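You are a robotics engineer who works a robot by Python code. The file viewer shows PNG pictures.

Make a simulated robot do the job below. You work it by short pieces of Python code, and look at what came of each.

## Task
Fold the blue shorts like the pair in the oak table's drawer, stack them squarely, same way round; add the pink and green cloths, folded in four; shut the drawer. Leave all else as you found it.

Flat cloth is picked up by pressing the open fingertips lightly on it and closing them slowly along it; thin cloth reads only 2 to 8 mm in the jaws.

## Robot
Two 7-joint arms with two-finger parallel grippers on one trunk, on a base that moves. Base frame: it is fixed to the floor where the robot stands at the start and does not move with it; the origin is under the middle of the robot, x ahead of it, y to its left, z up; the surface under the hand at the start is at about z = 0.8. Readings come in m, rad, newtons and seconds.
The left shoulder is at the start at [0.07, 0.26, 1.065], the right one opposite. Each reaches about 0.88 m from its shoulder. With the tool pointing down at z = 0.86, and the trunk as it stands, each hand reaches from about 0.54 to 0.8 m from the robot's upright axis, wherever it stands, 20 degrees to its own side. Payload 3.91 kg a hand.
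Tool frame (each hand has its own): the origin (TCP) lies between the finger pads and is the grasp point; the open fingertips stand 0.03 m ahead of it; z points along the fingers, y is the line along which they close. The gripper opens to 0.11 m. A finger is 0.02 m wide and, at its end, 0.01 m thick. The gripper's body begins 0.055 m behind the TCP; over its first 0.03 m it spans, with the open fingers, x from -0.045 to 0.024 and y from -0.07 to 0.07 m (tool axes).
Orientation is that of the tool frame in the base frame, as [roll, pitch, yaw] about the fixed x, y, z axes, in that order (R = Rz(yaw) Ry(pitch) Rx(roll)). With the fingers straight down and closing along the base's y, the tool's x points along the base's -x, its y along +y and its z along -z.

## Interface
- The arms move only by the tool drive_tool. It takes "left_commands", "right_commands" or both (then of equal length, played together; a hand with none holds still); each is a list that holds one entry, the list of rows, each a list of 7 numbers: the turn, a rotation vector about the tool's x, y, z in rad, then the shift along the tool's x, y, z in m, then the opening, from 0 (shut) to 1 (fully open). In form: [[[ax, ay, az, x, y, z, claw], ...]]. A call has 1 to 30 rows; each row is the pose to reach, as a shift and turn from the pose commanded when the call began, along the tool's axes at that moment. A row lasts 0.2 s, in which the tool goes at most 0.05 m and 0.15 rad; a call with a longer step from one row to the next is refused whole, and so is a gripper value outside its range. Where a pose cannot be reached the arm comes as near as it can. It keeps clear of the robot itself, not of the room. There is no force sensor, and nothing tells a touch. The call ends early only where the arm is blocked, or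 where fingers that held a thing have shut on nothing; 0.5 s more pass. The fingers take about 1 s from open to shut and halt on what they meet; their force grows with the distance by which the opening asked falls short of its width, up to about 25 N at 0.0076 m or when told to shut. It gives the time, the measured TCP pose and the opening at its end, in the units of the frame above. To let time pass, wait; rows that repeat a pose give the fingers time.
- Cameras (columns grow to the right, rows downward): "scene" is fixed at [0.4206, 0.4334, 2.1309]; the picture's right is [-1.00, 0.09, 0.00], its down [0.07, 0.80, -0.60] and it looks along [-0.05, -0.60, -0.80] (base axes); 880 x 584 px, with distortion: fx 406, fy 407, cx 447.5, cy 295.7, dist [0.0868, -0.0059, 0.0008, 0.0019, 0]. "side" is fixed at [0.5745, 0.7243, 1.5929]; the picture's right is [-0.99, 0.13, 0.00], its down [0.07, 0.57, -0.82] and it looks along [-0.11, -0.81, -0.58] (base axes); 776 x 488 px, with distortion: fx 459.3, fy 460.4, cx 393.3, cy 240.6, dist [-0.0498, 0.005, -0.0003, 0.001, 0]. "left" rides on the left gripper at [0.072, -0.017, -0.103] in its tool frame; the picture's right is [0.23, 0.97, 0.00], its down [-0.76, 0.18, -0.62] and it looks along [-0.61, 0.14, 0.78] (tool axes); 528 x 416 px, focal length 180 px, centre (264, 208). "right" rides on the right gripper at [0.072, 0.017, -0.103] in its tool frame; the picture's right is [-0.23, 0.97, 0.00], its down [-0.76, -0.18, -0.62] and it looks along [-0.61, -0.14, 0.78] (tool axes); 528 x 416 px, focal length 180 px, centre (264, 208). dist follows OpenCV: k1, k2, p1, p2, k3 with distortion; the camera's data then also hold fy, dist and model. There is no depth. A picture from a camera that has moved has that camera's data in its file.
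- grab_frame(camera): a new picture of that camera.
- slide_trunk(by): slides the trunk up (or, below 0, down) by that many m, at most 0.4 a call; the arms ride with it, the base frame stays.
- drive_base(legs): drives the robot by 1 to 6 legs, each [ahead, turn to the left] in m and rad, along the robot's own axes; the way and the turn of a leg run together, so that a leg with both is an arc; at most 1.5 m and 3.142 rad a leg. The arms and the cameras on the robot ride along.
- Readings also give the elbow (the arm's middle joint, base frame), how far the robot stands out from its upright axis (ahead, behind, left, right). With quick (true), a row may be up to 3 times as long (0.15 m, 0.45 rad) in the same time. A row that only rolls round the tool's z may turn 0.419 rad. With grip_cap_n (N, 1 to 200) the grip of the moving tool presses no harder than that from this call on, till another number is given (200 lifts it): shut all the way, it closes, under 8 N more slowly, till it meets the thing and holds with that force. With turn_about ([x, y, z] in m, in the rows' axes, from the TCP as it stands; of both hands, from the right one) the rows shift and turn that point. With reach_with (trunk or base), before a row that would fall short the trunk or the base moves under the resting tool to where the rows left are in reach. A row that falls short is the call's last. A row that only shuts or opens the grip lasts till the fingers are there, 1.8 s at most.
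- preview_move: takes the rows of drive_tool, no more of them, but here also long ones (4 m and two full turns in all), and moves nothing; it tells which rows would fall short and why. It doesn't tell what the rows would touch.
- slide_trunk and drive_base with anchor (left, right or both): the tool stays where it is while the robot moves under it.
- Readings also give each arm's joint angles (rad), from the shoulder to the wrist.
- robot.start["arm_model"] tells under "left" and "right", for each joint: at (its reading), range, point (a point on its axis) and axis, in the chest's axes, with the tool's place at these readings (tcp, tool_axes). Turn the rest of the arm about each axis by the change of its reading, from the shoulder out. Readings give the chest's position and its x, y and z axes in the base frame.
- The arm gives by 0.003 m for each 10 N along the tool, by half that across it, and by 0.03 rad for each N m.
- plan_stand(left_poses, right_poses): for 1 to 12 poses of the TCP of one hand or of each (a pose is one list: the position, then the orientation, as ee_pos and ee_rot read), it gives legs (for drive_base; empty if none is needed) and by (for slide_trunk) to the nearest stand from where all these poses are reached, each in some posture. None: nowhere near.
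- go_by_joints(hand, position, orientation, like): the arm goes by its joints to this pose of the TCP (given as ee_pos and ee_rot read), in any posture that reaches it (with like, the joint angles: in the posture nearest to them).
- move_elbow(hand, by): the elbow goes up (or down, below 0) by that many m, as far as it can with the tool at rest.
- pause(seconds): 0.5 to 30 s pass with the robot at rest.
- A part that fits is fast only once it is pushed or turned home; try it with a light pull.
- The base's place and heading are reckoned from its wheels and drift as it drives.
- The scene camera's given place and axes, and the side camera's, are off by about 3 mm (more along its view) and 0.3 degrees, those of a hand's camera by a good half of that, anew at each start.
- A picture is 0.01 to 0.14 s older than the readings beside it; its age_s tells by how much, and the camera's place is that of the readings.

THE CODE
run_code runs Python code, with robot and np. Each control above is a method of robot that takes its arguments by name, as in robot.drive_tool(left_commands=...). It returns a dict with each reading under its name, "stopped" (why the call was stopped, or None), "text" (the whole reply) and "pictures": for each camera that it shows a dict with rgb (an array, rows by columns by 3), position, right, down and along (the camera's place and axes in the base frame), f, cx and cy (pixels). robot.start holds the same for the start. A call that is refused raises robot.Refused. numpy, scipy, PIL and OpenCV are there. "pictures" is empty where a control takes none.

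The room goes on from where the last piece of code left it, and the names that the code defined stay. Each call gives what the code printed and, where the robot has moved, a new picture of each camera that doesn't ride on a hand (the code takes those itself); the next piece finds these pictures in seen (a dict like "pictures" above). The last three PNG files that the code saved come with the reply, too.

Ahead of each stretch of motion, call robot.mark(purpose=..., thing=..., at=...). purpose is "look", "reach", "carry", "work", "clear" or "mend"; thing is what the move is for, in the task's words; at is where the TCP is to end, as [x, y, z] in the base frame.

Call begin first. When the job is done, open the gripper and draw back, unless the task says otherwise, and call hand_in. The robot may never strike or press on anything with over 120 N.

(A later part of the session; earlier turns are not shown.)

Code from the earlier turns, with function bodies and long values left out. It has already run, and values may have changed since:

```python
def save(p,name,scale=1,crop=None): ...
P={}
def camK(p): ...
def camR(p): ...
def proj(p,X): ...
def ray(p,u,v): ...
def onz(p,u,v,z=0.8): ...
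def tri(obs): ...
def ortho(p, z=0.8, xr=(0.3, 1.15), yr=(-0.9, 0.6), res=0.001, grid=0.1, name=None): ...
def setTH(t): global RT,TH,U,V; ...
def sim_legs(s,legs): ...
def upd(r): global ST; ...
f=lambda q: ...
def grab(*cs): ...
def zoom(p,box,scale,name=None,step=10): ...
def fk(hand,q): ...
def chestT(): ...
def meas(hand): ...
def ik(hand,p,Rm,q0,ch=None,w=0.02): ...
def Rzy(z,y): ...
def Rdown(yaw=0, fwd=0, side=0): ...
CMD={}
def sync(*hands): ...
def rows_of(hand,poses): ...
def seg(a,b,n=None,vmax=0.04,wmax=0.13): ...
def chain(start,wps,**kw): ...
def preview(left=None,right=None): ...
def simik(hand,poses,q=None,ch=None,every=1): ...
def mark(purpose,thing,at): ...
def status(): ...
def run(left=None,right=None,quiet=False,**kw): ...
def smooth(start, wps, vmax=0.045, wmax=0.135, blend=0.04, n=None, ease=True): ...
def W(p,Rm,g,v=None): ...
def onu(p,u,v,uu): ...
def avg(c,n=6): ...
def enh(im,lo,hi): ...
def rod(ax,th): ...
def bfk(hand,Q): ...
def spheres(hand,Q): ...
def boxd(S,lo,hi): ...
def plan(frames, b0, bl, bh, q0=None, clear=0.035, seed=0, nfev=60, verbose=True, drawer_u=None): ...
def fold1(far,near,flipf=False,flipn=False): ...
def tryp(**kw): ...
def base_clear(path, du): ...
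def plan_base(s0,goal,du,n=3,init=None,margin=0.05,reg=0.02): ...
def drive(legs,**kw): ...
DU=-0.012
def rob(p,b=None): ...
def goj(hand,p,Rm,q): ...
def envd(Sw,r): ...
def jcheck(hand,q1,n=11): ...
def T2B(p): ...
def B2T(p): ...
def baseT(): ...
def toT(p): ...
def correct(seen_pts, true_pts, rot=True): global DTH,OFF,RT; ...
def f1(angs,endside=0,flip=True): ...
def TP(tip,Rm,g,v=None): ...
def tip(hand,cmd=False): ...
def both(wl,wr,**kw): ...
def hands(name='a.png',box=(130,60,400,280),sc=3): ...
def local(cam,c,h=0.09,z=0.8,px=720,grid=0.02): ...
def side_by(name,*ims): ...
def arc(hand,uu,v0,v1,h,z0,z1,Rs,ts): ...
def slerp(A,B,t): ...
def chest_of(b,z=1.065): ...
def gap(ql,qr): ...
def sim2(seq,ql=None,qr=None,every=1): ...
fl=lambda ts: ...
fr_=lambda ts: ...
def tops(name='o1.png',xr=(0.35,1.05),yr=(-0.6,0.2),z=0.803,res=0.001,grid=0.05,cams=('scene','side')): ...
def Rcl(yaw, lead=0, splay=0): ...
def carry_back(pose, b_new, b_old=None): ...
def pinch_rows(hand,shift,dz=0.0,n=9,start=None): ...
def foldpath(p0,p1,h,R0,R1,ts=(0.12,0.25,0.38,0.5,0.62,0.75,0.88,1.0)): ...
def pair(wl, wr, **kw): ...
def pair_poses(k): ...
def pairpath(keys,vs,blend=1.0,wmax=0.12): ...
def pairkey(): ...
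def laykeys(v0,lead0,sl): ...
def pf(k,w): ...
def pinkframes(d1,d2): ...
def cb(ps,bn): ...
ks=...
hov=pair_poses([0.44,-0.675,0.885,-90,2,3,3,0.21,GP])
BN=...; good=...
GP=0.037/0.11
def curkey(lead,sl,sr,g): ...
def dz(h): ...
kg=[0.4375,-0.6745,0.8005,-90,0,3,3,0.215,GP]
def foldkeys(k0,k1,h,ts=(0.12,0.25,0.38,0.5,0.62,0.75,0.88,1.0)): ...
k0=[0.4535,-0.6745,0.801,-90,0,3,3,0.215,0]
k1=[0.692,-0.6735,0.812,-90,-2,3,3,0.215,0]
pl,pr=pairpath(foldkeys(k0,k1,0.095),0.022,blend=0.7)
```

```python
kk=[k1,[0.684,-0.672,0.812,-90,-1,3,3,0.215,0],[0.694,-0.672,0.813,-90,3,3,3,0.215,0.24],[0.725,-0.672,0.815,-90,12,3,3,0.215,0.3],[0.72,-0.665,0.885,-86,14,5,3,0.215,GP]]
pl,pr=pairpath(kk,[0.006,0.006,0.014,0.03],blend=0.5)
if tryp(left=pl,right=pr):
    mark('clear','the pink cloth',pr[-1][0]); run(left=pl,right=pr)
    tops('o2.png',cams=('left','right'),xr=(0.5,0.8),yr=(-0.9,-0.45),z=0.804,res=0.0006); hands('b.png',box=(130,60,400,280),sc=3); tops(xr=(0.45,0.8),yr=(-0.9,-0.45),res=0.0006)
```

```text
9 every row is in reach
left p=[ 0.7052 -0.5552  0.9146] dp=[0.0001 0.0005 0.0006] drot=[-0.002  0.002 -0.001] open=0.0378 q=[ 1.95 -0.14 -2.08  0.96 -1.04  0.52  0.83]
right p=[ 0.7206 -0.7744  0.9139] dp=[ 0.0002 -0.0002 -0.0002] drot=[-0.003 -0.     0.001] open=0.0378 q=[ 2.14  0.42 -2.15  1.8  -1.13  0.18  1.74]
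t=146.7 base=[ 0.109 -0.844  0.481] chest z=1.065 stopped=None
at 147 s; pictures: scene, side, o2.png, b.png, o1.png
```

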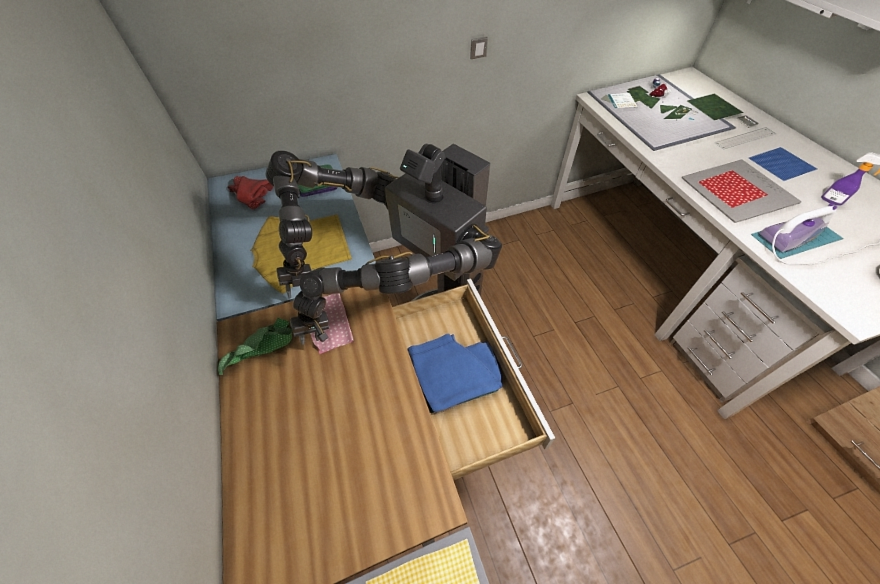

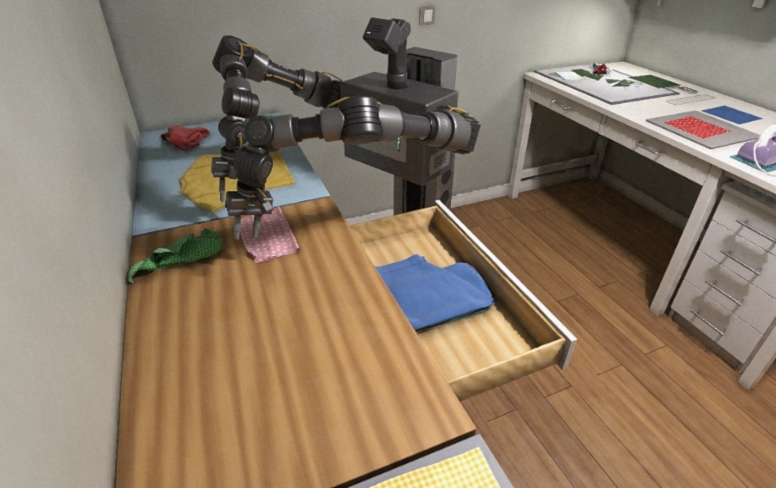

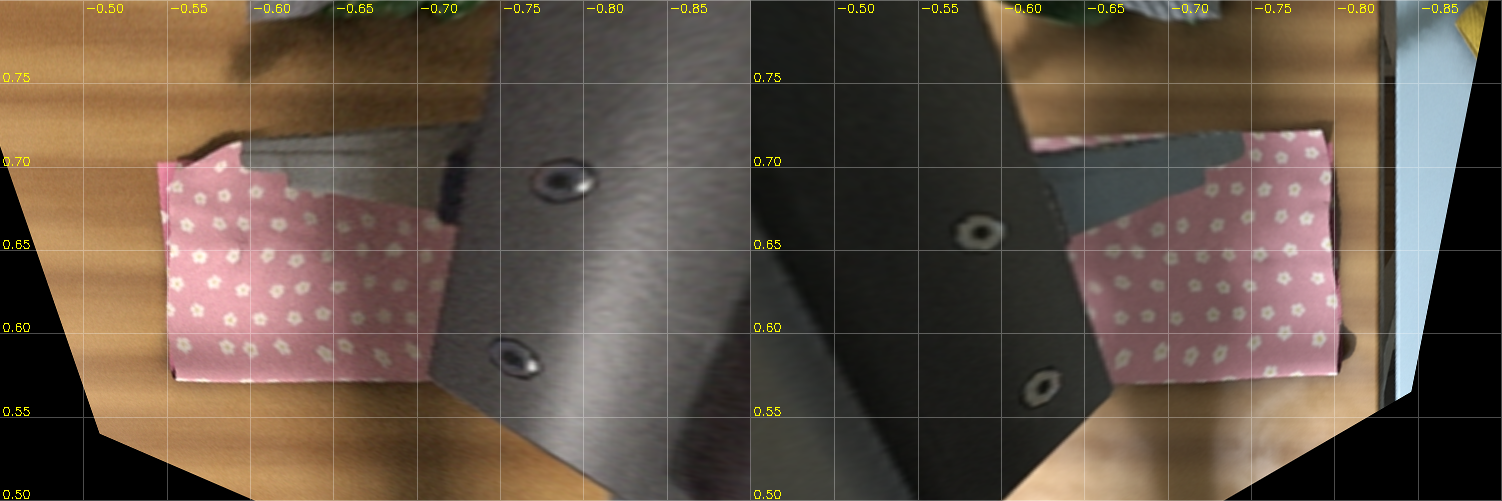

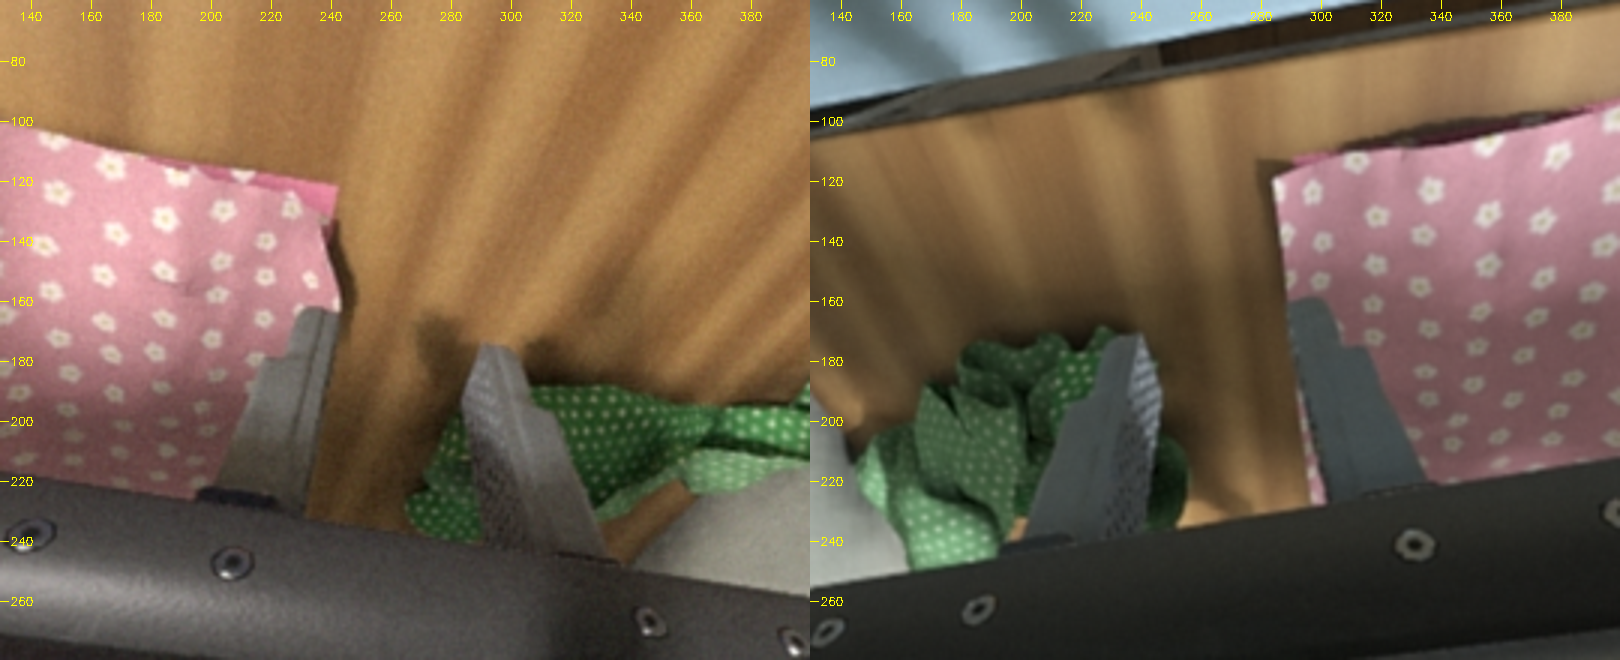

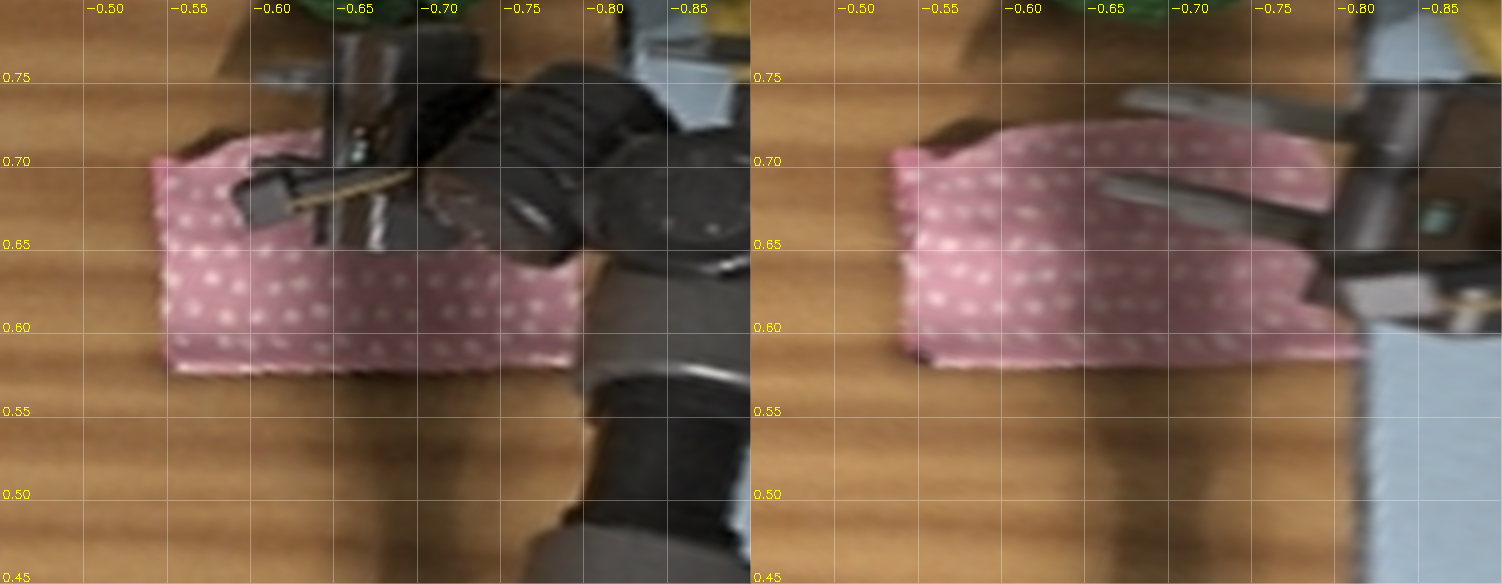

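```python
P['left']=avg('left',6); P['side']=avg('side',5)
side_by('a.png',zoom(P['left'],(180,100,270,190),9,None,10),zoom(P['side'],(235,225,280,270),18,None,10))
```

```text
at 147 s; pictures: a.png
```

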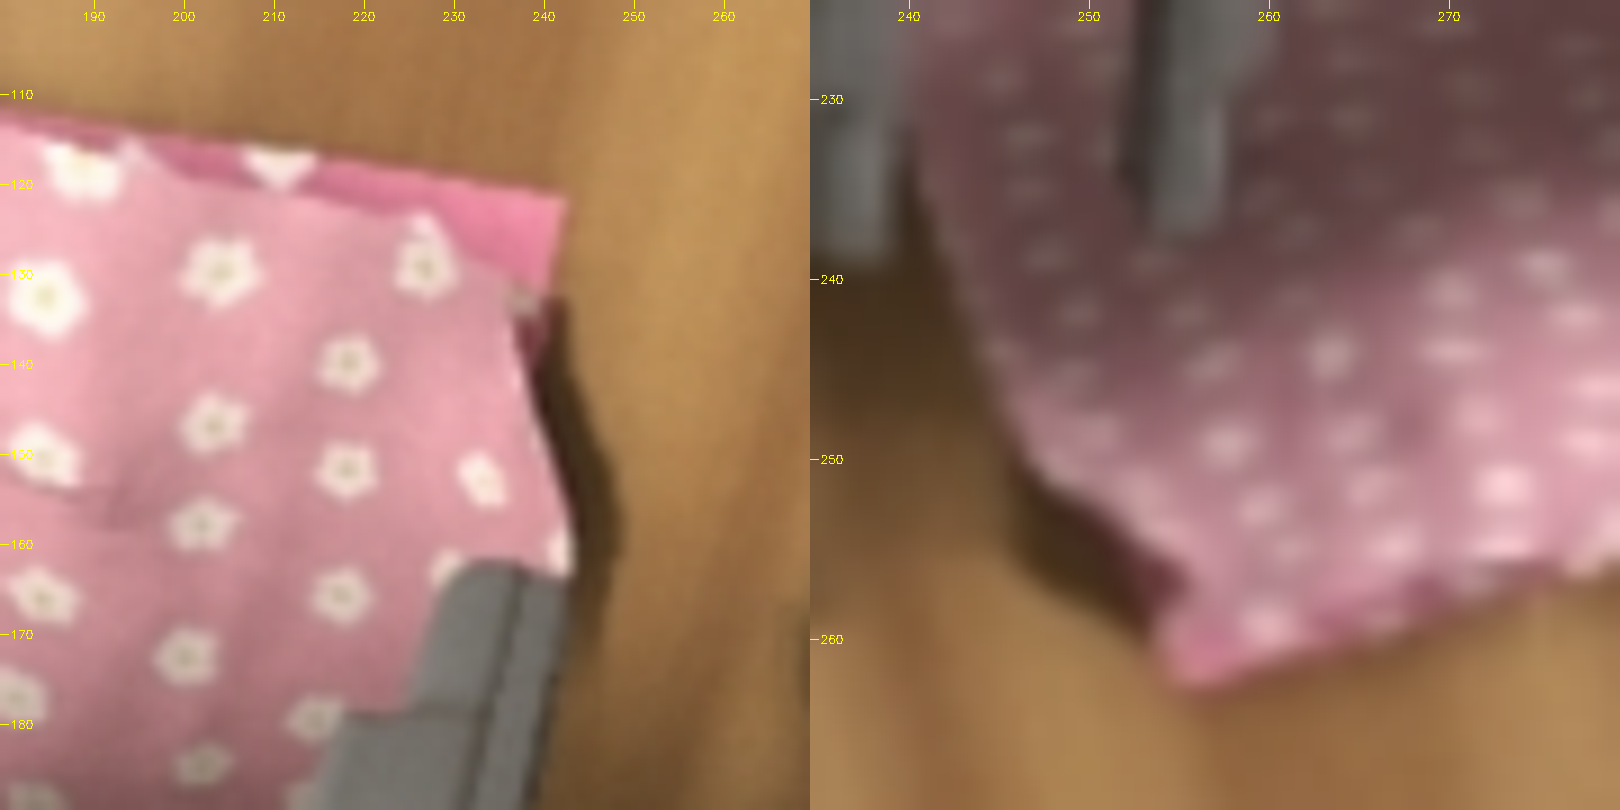

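```python
def pair_poses(k):
    cu,cv,z,phi,lead,sl,sr,sp,g=k; d=np.array([np.cos(np.radians(phi)),np.sin(np.radians(phi)),0]); c=np.array([cu,cv,z])
    e=lambda s:np.array([0,0,0.0095*abs(np.sin(np.radians(s)))])
    return TP(c-d*sp/2+e(sl),Rdown(phi,sl,lead),g),TP(c+d*sp/2+e(sr),Rdown(phi+180,sr,-lead),g)
GP=0.035/0.11
kg=[0.641,-0.561,0.8002,-2,0,29,-1,0.092,GP]
kk2=[kk[-1],[0.67,-0.61,0.89,-45,6,18,2,0.15,GP],[0.643,-0.565,0.85,-5,0,28,-1,0.097,GP],kg[:2]+[0.825]+kg[3:]]
pl,pr=pairpath(kk2,0.035)
sim2([(a,c_,None) for a,c_ in zip(pl,pr)],every=4)
k1=[0.647,-0.775,0.812,-2,-4,29,-1,0.092,0]
ql,qr=pairpath(foldkeys(kg,k1,0.08)+[[0.647,-0.815,0.815,-2,-14,29,-1,0.092,0]],0.04)
if tryp(left=pl+ql,right=pr+qr) and tryp(left=pl,right=pr):
    mark('reach','the pink cloth',pair_poses(kg)[1][0]); run(left=pl,right=pr)
    grab('left','right'); hands('b.png',box=(130,60,400,280),sc=3)
    side_by('o2.png',local('left',(0.63,-0.58),z=0.803),local('right',(0.66,-0.58),z=0.803))
```

```text
0 L [ 1.95 -0.12 -2.07  0.99 -1.04  0.51  0.86] 0.000 R [ 2.14  0.42 -2.15  1.8  -1.12  0.19  1.72] 0.000 gap 0.122
4 L [ 1.93  0.11 -1.83  1.39 -1.15  0.28  1.41] 0.000 R [ 2.11  0.28 -2.18  1.53 -1.04  0.4   1.21] 0.000 gap 0.101
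8 L [ 1.86  0.26 -1.7   1.69 -1.17  0.06  2.01] 0.000 R [ 2.06  0.03 -2.29  1.23 -0.97  0.65  0.74] 0.000 gap 0.075
12 L [ 1.79  0.27 -1.69  1.87 -1.2  -0.22  2.57] 0.000 R [ 2.   -0.22 -2.47  0.99 -0.87  0.85  0.37] 0.000 gap 0.050
14 L [ 1.75  0.26 -1.72  1.89 -1.19 -0.32  2.66] 0.000 R [ 1.96 -0.25 -2.49  0.97 -0.83  0.83  0.33] 0.000 gap 0.045
26 every row is in reach
15 every row is in reach
left p=[ 0.5808 -0.5585  0.8551] dp=[ 0.0003  0.0004 -0.0007] drot=[-0.003 -0.002 -0.003] open=0.0350 q=[ 1.75  0.26 -1.72  1.89 -1.18 -0.32  2.66]
right p=[ 0.6873 -0.562   0.855 ] dp=[ 0.0008  0.0006 -0.0002] drot=[-0.002  0.002 -0.003] open=0.0348 q=[ 1.89 -0.25 -2.35  0.86 -1.07  0.77  0.13]
t=150.2 base=[ 0.109 -0.844  0.481] chest z=1.065 stopped=None
at 150 s; pictures: scene, side, b.png, o2.png
```

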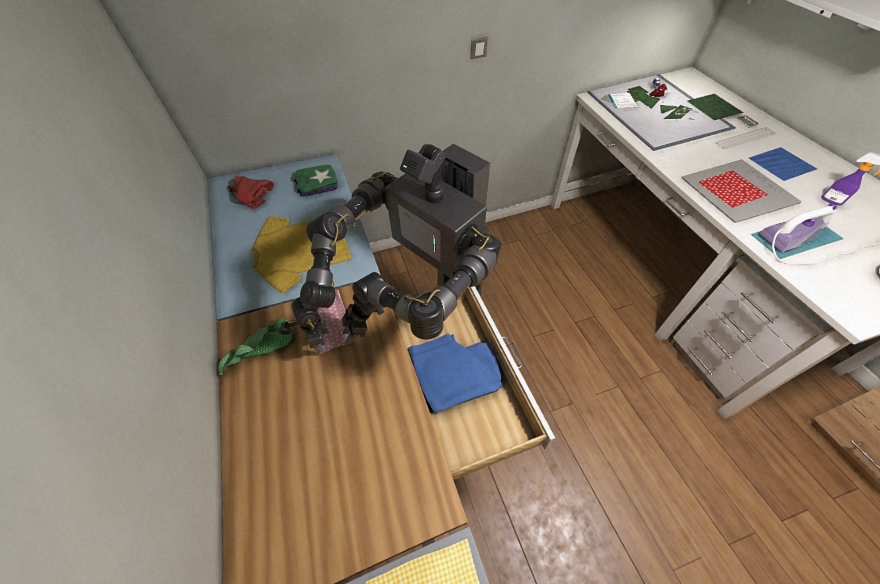

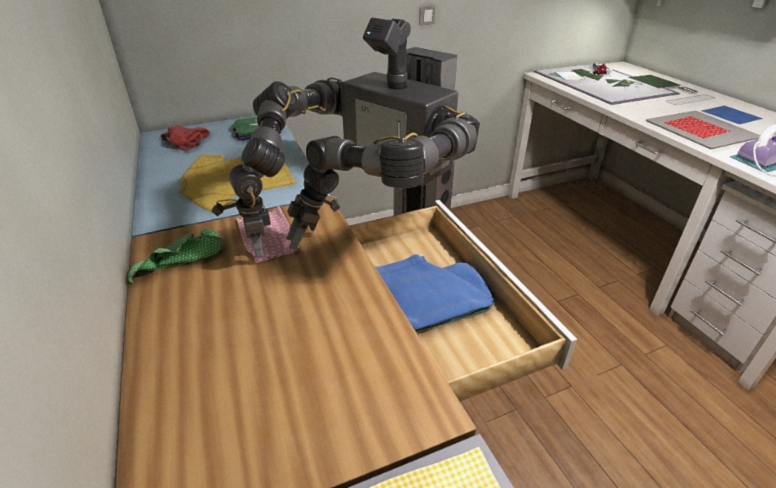

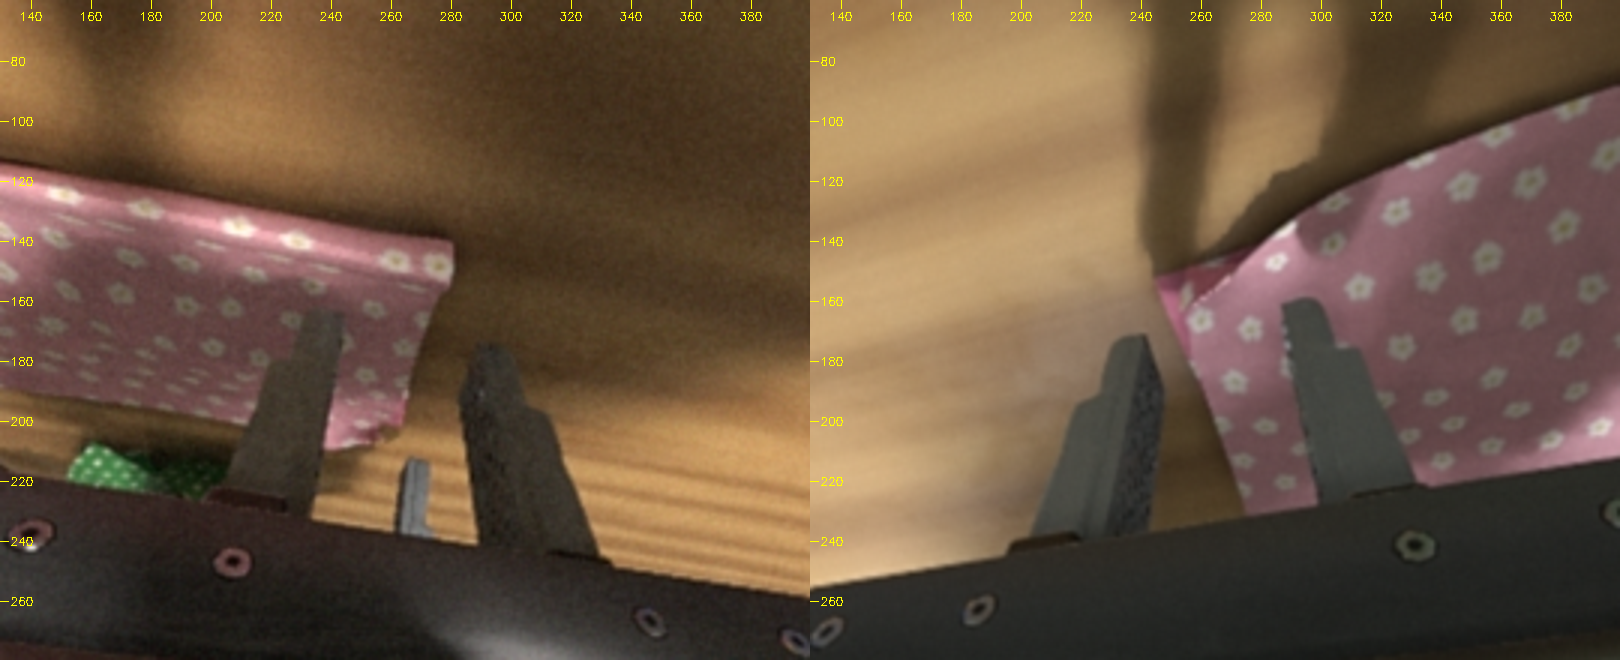

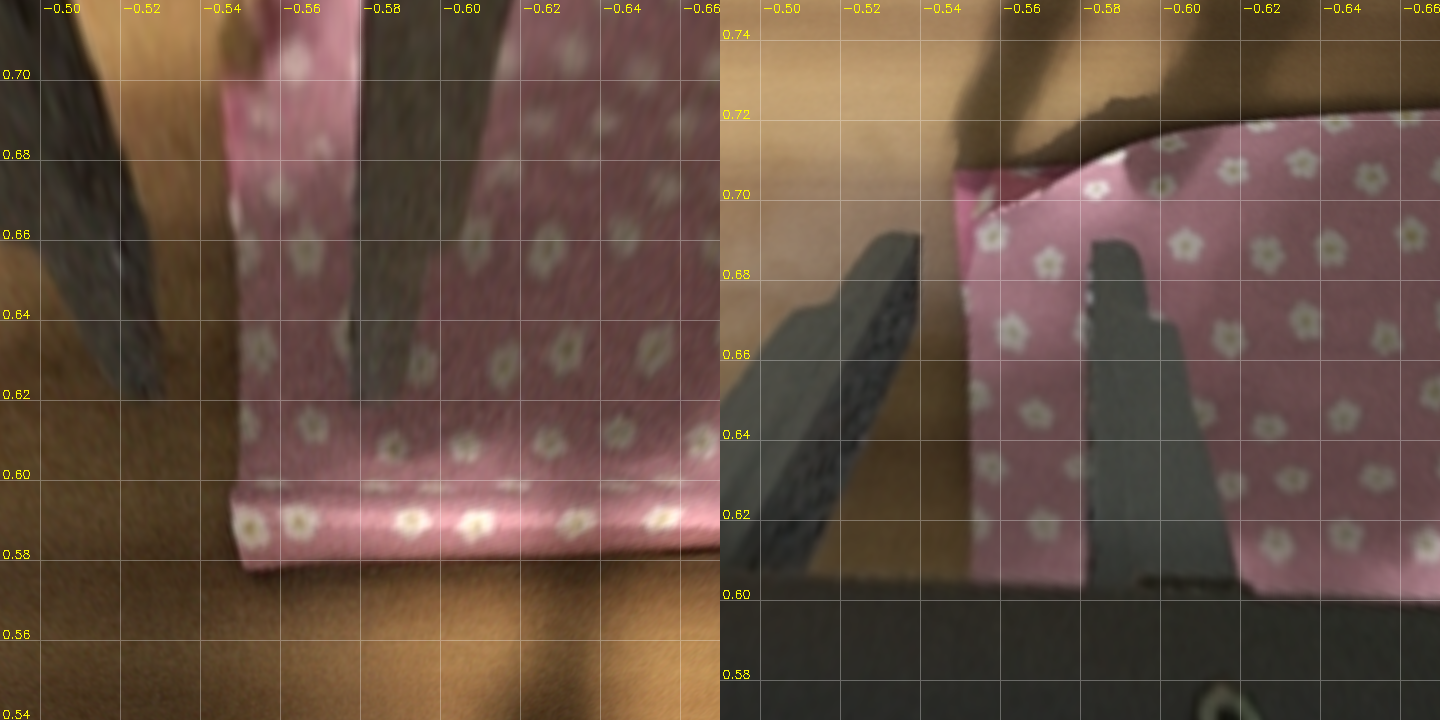

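```python
kg=[0.6425,-0.5635,0.8002,0,0,29,-1,0.08,GP]
pl,pr=pairpath([kk2[-1],kg],0.009,blend=0.5)
if tryp(left=pl,right=pr):
    run(left=pl,right=pr); print(tip('left'),tip('right'))
    grab('left','right'); hands('a.png',box=(170,90,370,250),sc=4)
    dl,dr=dz('left'),dz('right')
    if 0.0003<dl<0.005 and 0.0003<dr<0.005:
        mark('work','the pink cloth',[0.683,-0.578,0.832])
        run(left=pinch_rows('left',[0,-0.0155,0],dl-0.002,n=8),right=pinch_rows('right',[0,-0.0155,0],dr-0.002,n=8))
        grab('left','right'); hands('b.png',box=(170,90,370,250),sc=4); tops('o2.png',cams=('left','right'),xr=(0.5,0.8),yr=(-0.9,-0.45),z=0.804,res=0.0006)
```

```text
4 every row is in reach
left p=[ 0.5881 -0.5631  0.8325] dp=[0.0001 0.0004 0.0015] drot=[-0.003 -0.004 -0.004] open=0.0348 q=[ 1.7   0.23 -1.74  1.85 -1.17 -0.37  2.66]
right p=[ 0.6819 -0.5637  0.8316] dp=[-0.     -0.0002  0.0012] drot=[-0.004  0.    -0.003] open=0.0346 q=[ 1.84 -0.23 -2.3   0.87 -1.1   0.68  0.09]
t=151.4 base=[ 0.109 -0.844  0.481] chest z=1.065 stopped=None
[ 0.6027 -0.5632  0.8063] [ 0.6824 -0.5638  0.8016]
left p=[ 0.5882 -0.5784  0.8325] dp=[0.0003 0.0006 0.002 ] drot=[ 0.001 -0.004  0.002] open=0.0021 q=[ 1.71  0.19 -1.74  1.85 -1.19 -0.38  2.71]
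right p=[ 0.6815 -0.5784  0.8317] dp=[-0.0005  0.0006  0.0021] drot=[-0.002 -0.002 -0.001] open=0.0021 q=[ 1.86 -0.17 -2.24  0.98 -1.1   0.61  0.11]
t=153.5 base=[ 0.109 -0.844  0.481] chest z=1.065 stopped=None
at 153 s; pictures: scene, side, a.png, b.png, o2.png
```

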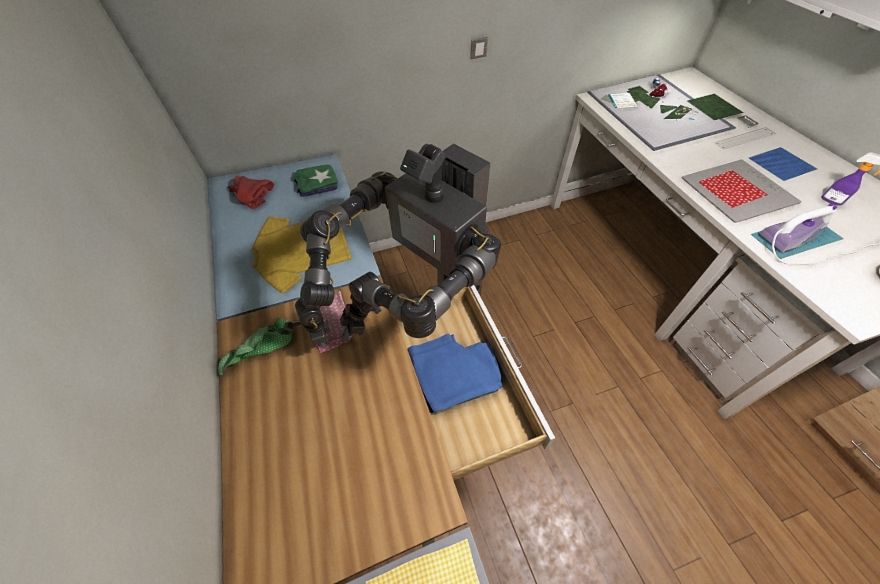

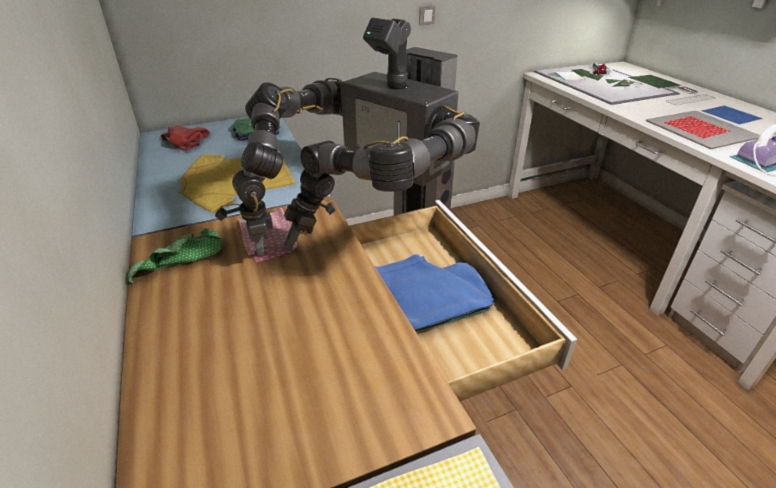

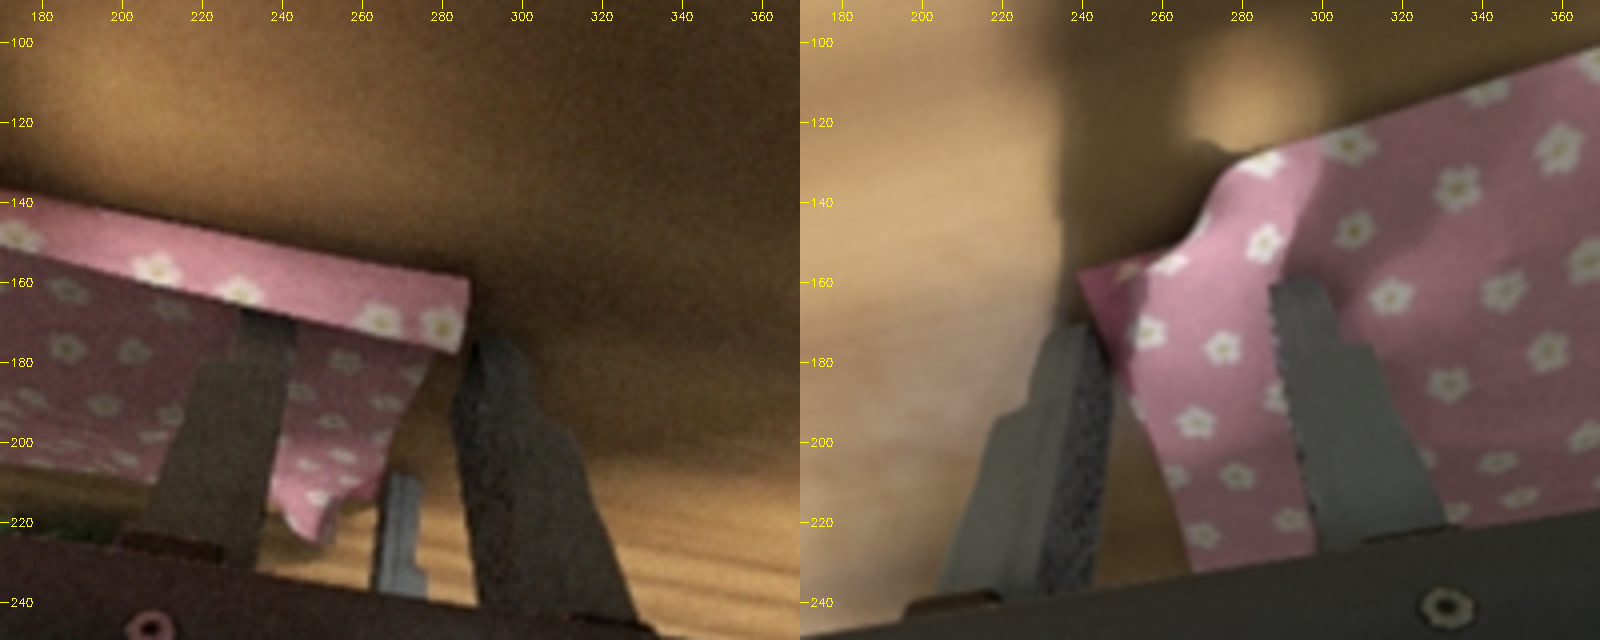

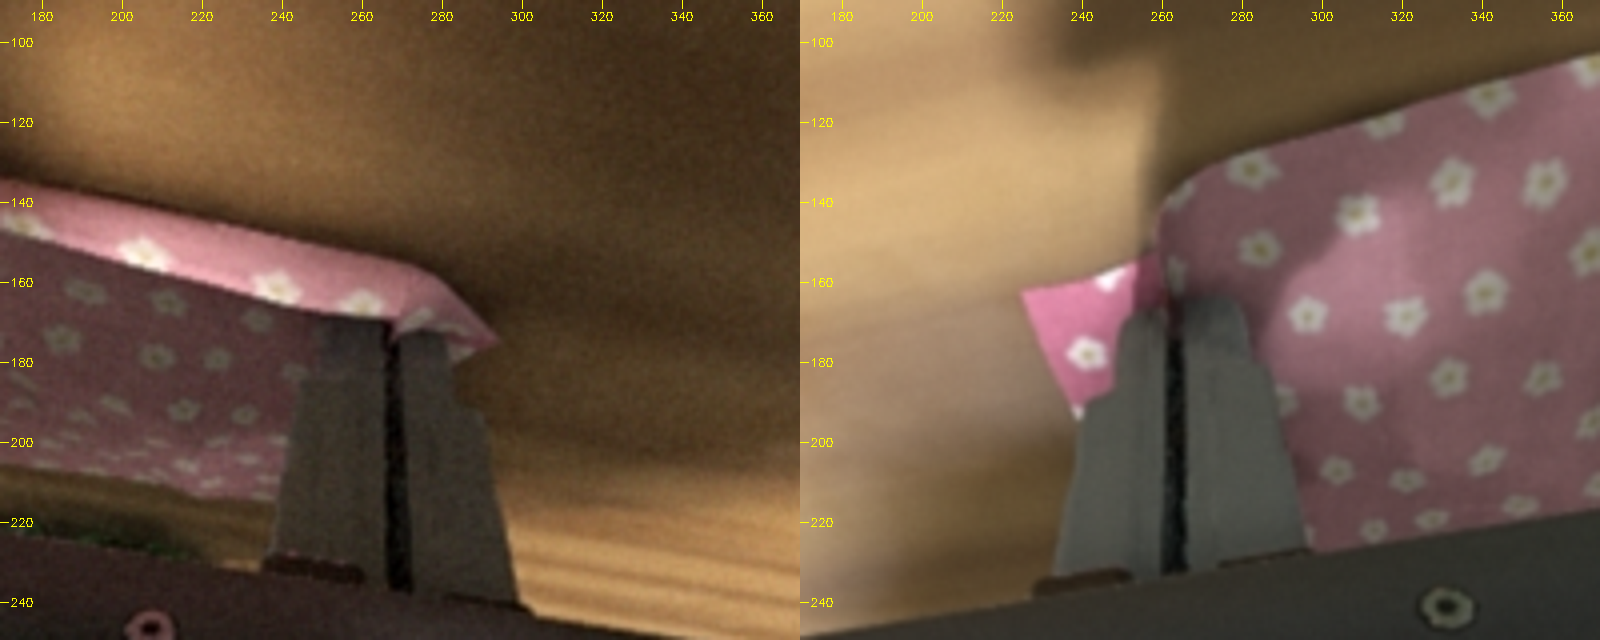

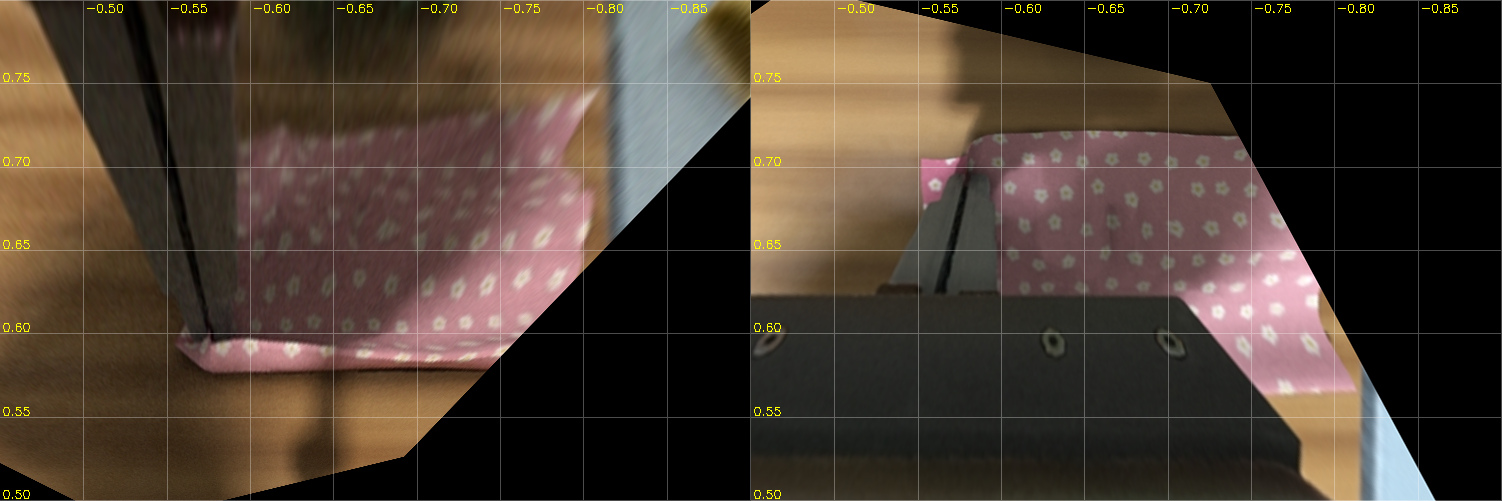

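```python
RRp=Rdown(180,-1,5)   # tips lean toward -v: the outer finger stands lower
print(RRp[:,2])
g=0.042/0.11
w=[TP([0.683,-0.5785,0.807],CMD['right'][1],0.05,0.006),TP([0.684,-0.562,0.810],RRp,g,0.008),TP([0.684,-0.562,0.8008],RRp,g,0.006)]
pr=smooth(CMD['right'],w,vmax=0.01,blend=0.004)
if tryp(right=pr):
    mark('mend','the pink cloth',[0.684,-0.578,0.832]); run(right=pr); print(tip('right'))
    grab('left','right'); hands('a.png',box=(170,90,370,250),sc=4)
```

```text
[ 0.0174 -0.0872 -0.996 ]
7 every row is in reach
left p=[ 0.5881 -0.5787  0.8325] dp=[0.0002 0.0003 0.002 ] drot=[ 0.001 -0.004 -0.   ] open=0.0021 q=[ 1.71  0.19 -1.74  1.85 -1.19 -0.38  2.71]
right p=[ 0.6836 -0.5593  0.8327] dp=[0.0002 0.0001 0.002 ] drot=[0.004 0.001 0.001] open=0.0414 q=[ 1.81 -0.37 -2.51  0.66 -1.12  0.91  0.02]
t=155.1 base=[ 0.109 -0.844  0.481] chest z=1.065 stopped=None
[ 0.6841 -0.5618  0.8028]
at 155 s; pictures: scene, side, a.png
```

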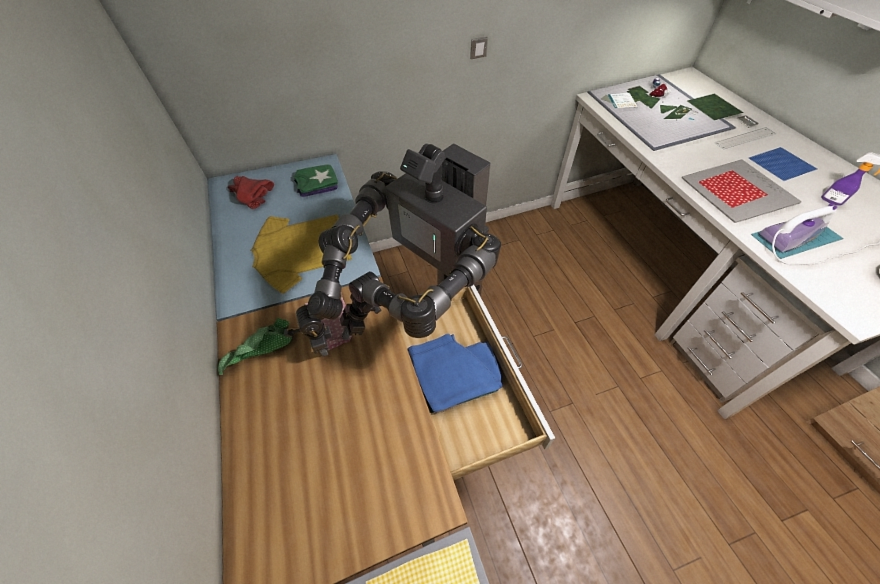

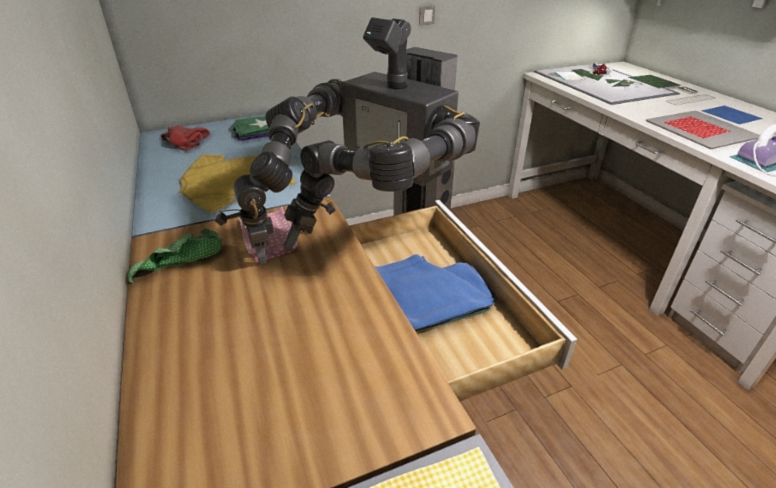

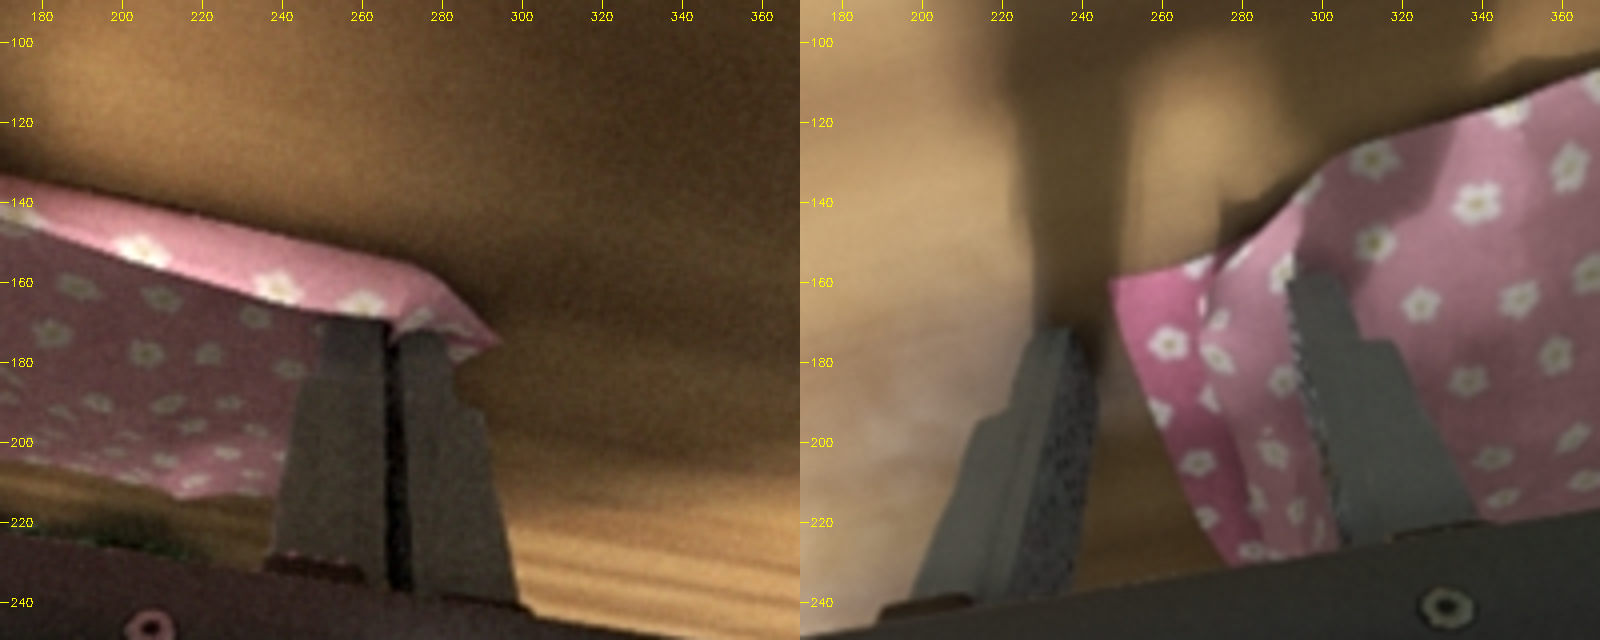

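```python
run(right=pinch_rows('right',[0,-0.0185,0],-0.0016,n=8))
grab('left','right'); hands('b.png',box=(170,90,370,250),sc=4); tops('o1.png',xr=(0.5,0.8),yr=(-0.9,-0.45),z=0.804,res=0.0006)
```

```text
left p=[ 0.5883 -0.579   0.8325] dp=[ 0.0003 -0.      0.002 ] drot=[ 0.    -0.004 -0.001] open=0.0021 q=[ 1.71  0.19 -1.74  1.85 -1.19 -0.38  2.71]
right p=[ 0.6835 -0.578   0.8314] dp=[ 0.     -0.0001  0.0023] drot=[-0.     0.001  0.001] open=0.0017 q=[ 1.84 -0.28 -2.38  0.81 -1.15  0.77  0.03]
t=157.1 base=[ 0.109 -0.844  0.481] chest z=1.065 stopped=None
at 157 s; pictures: scene, side, b.png, o1.png
```

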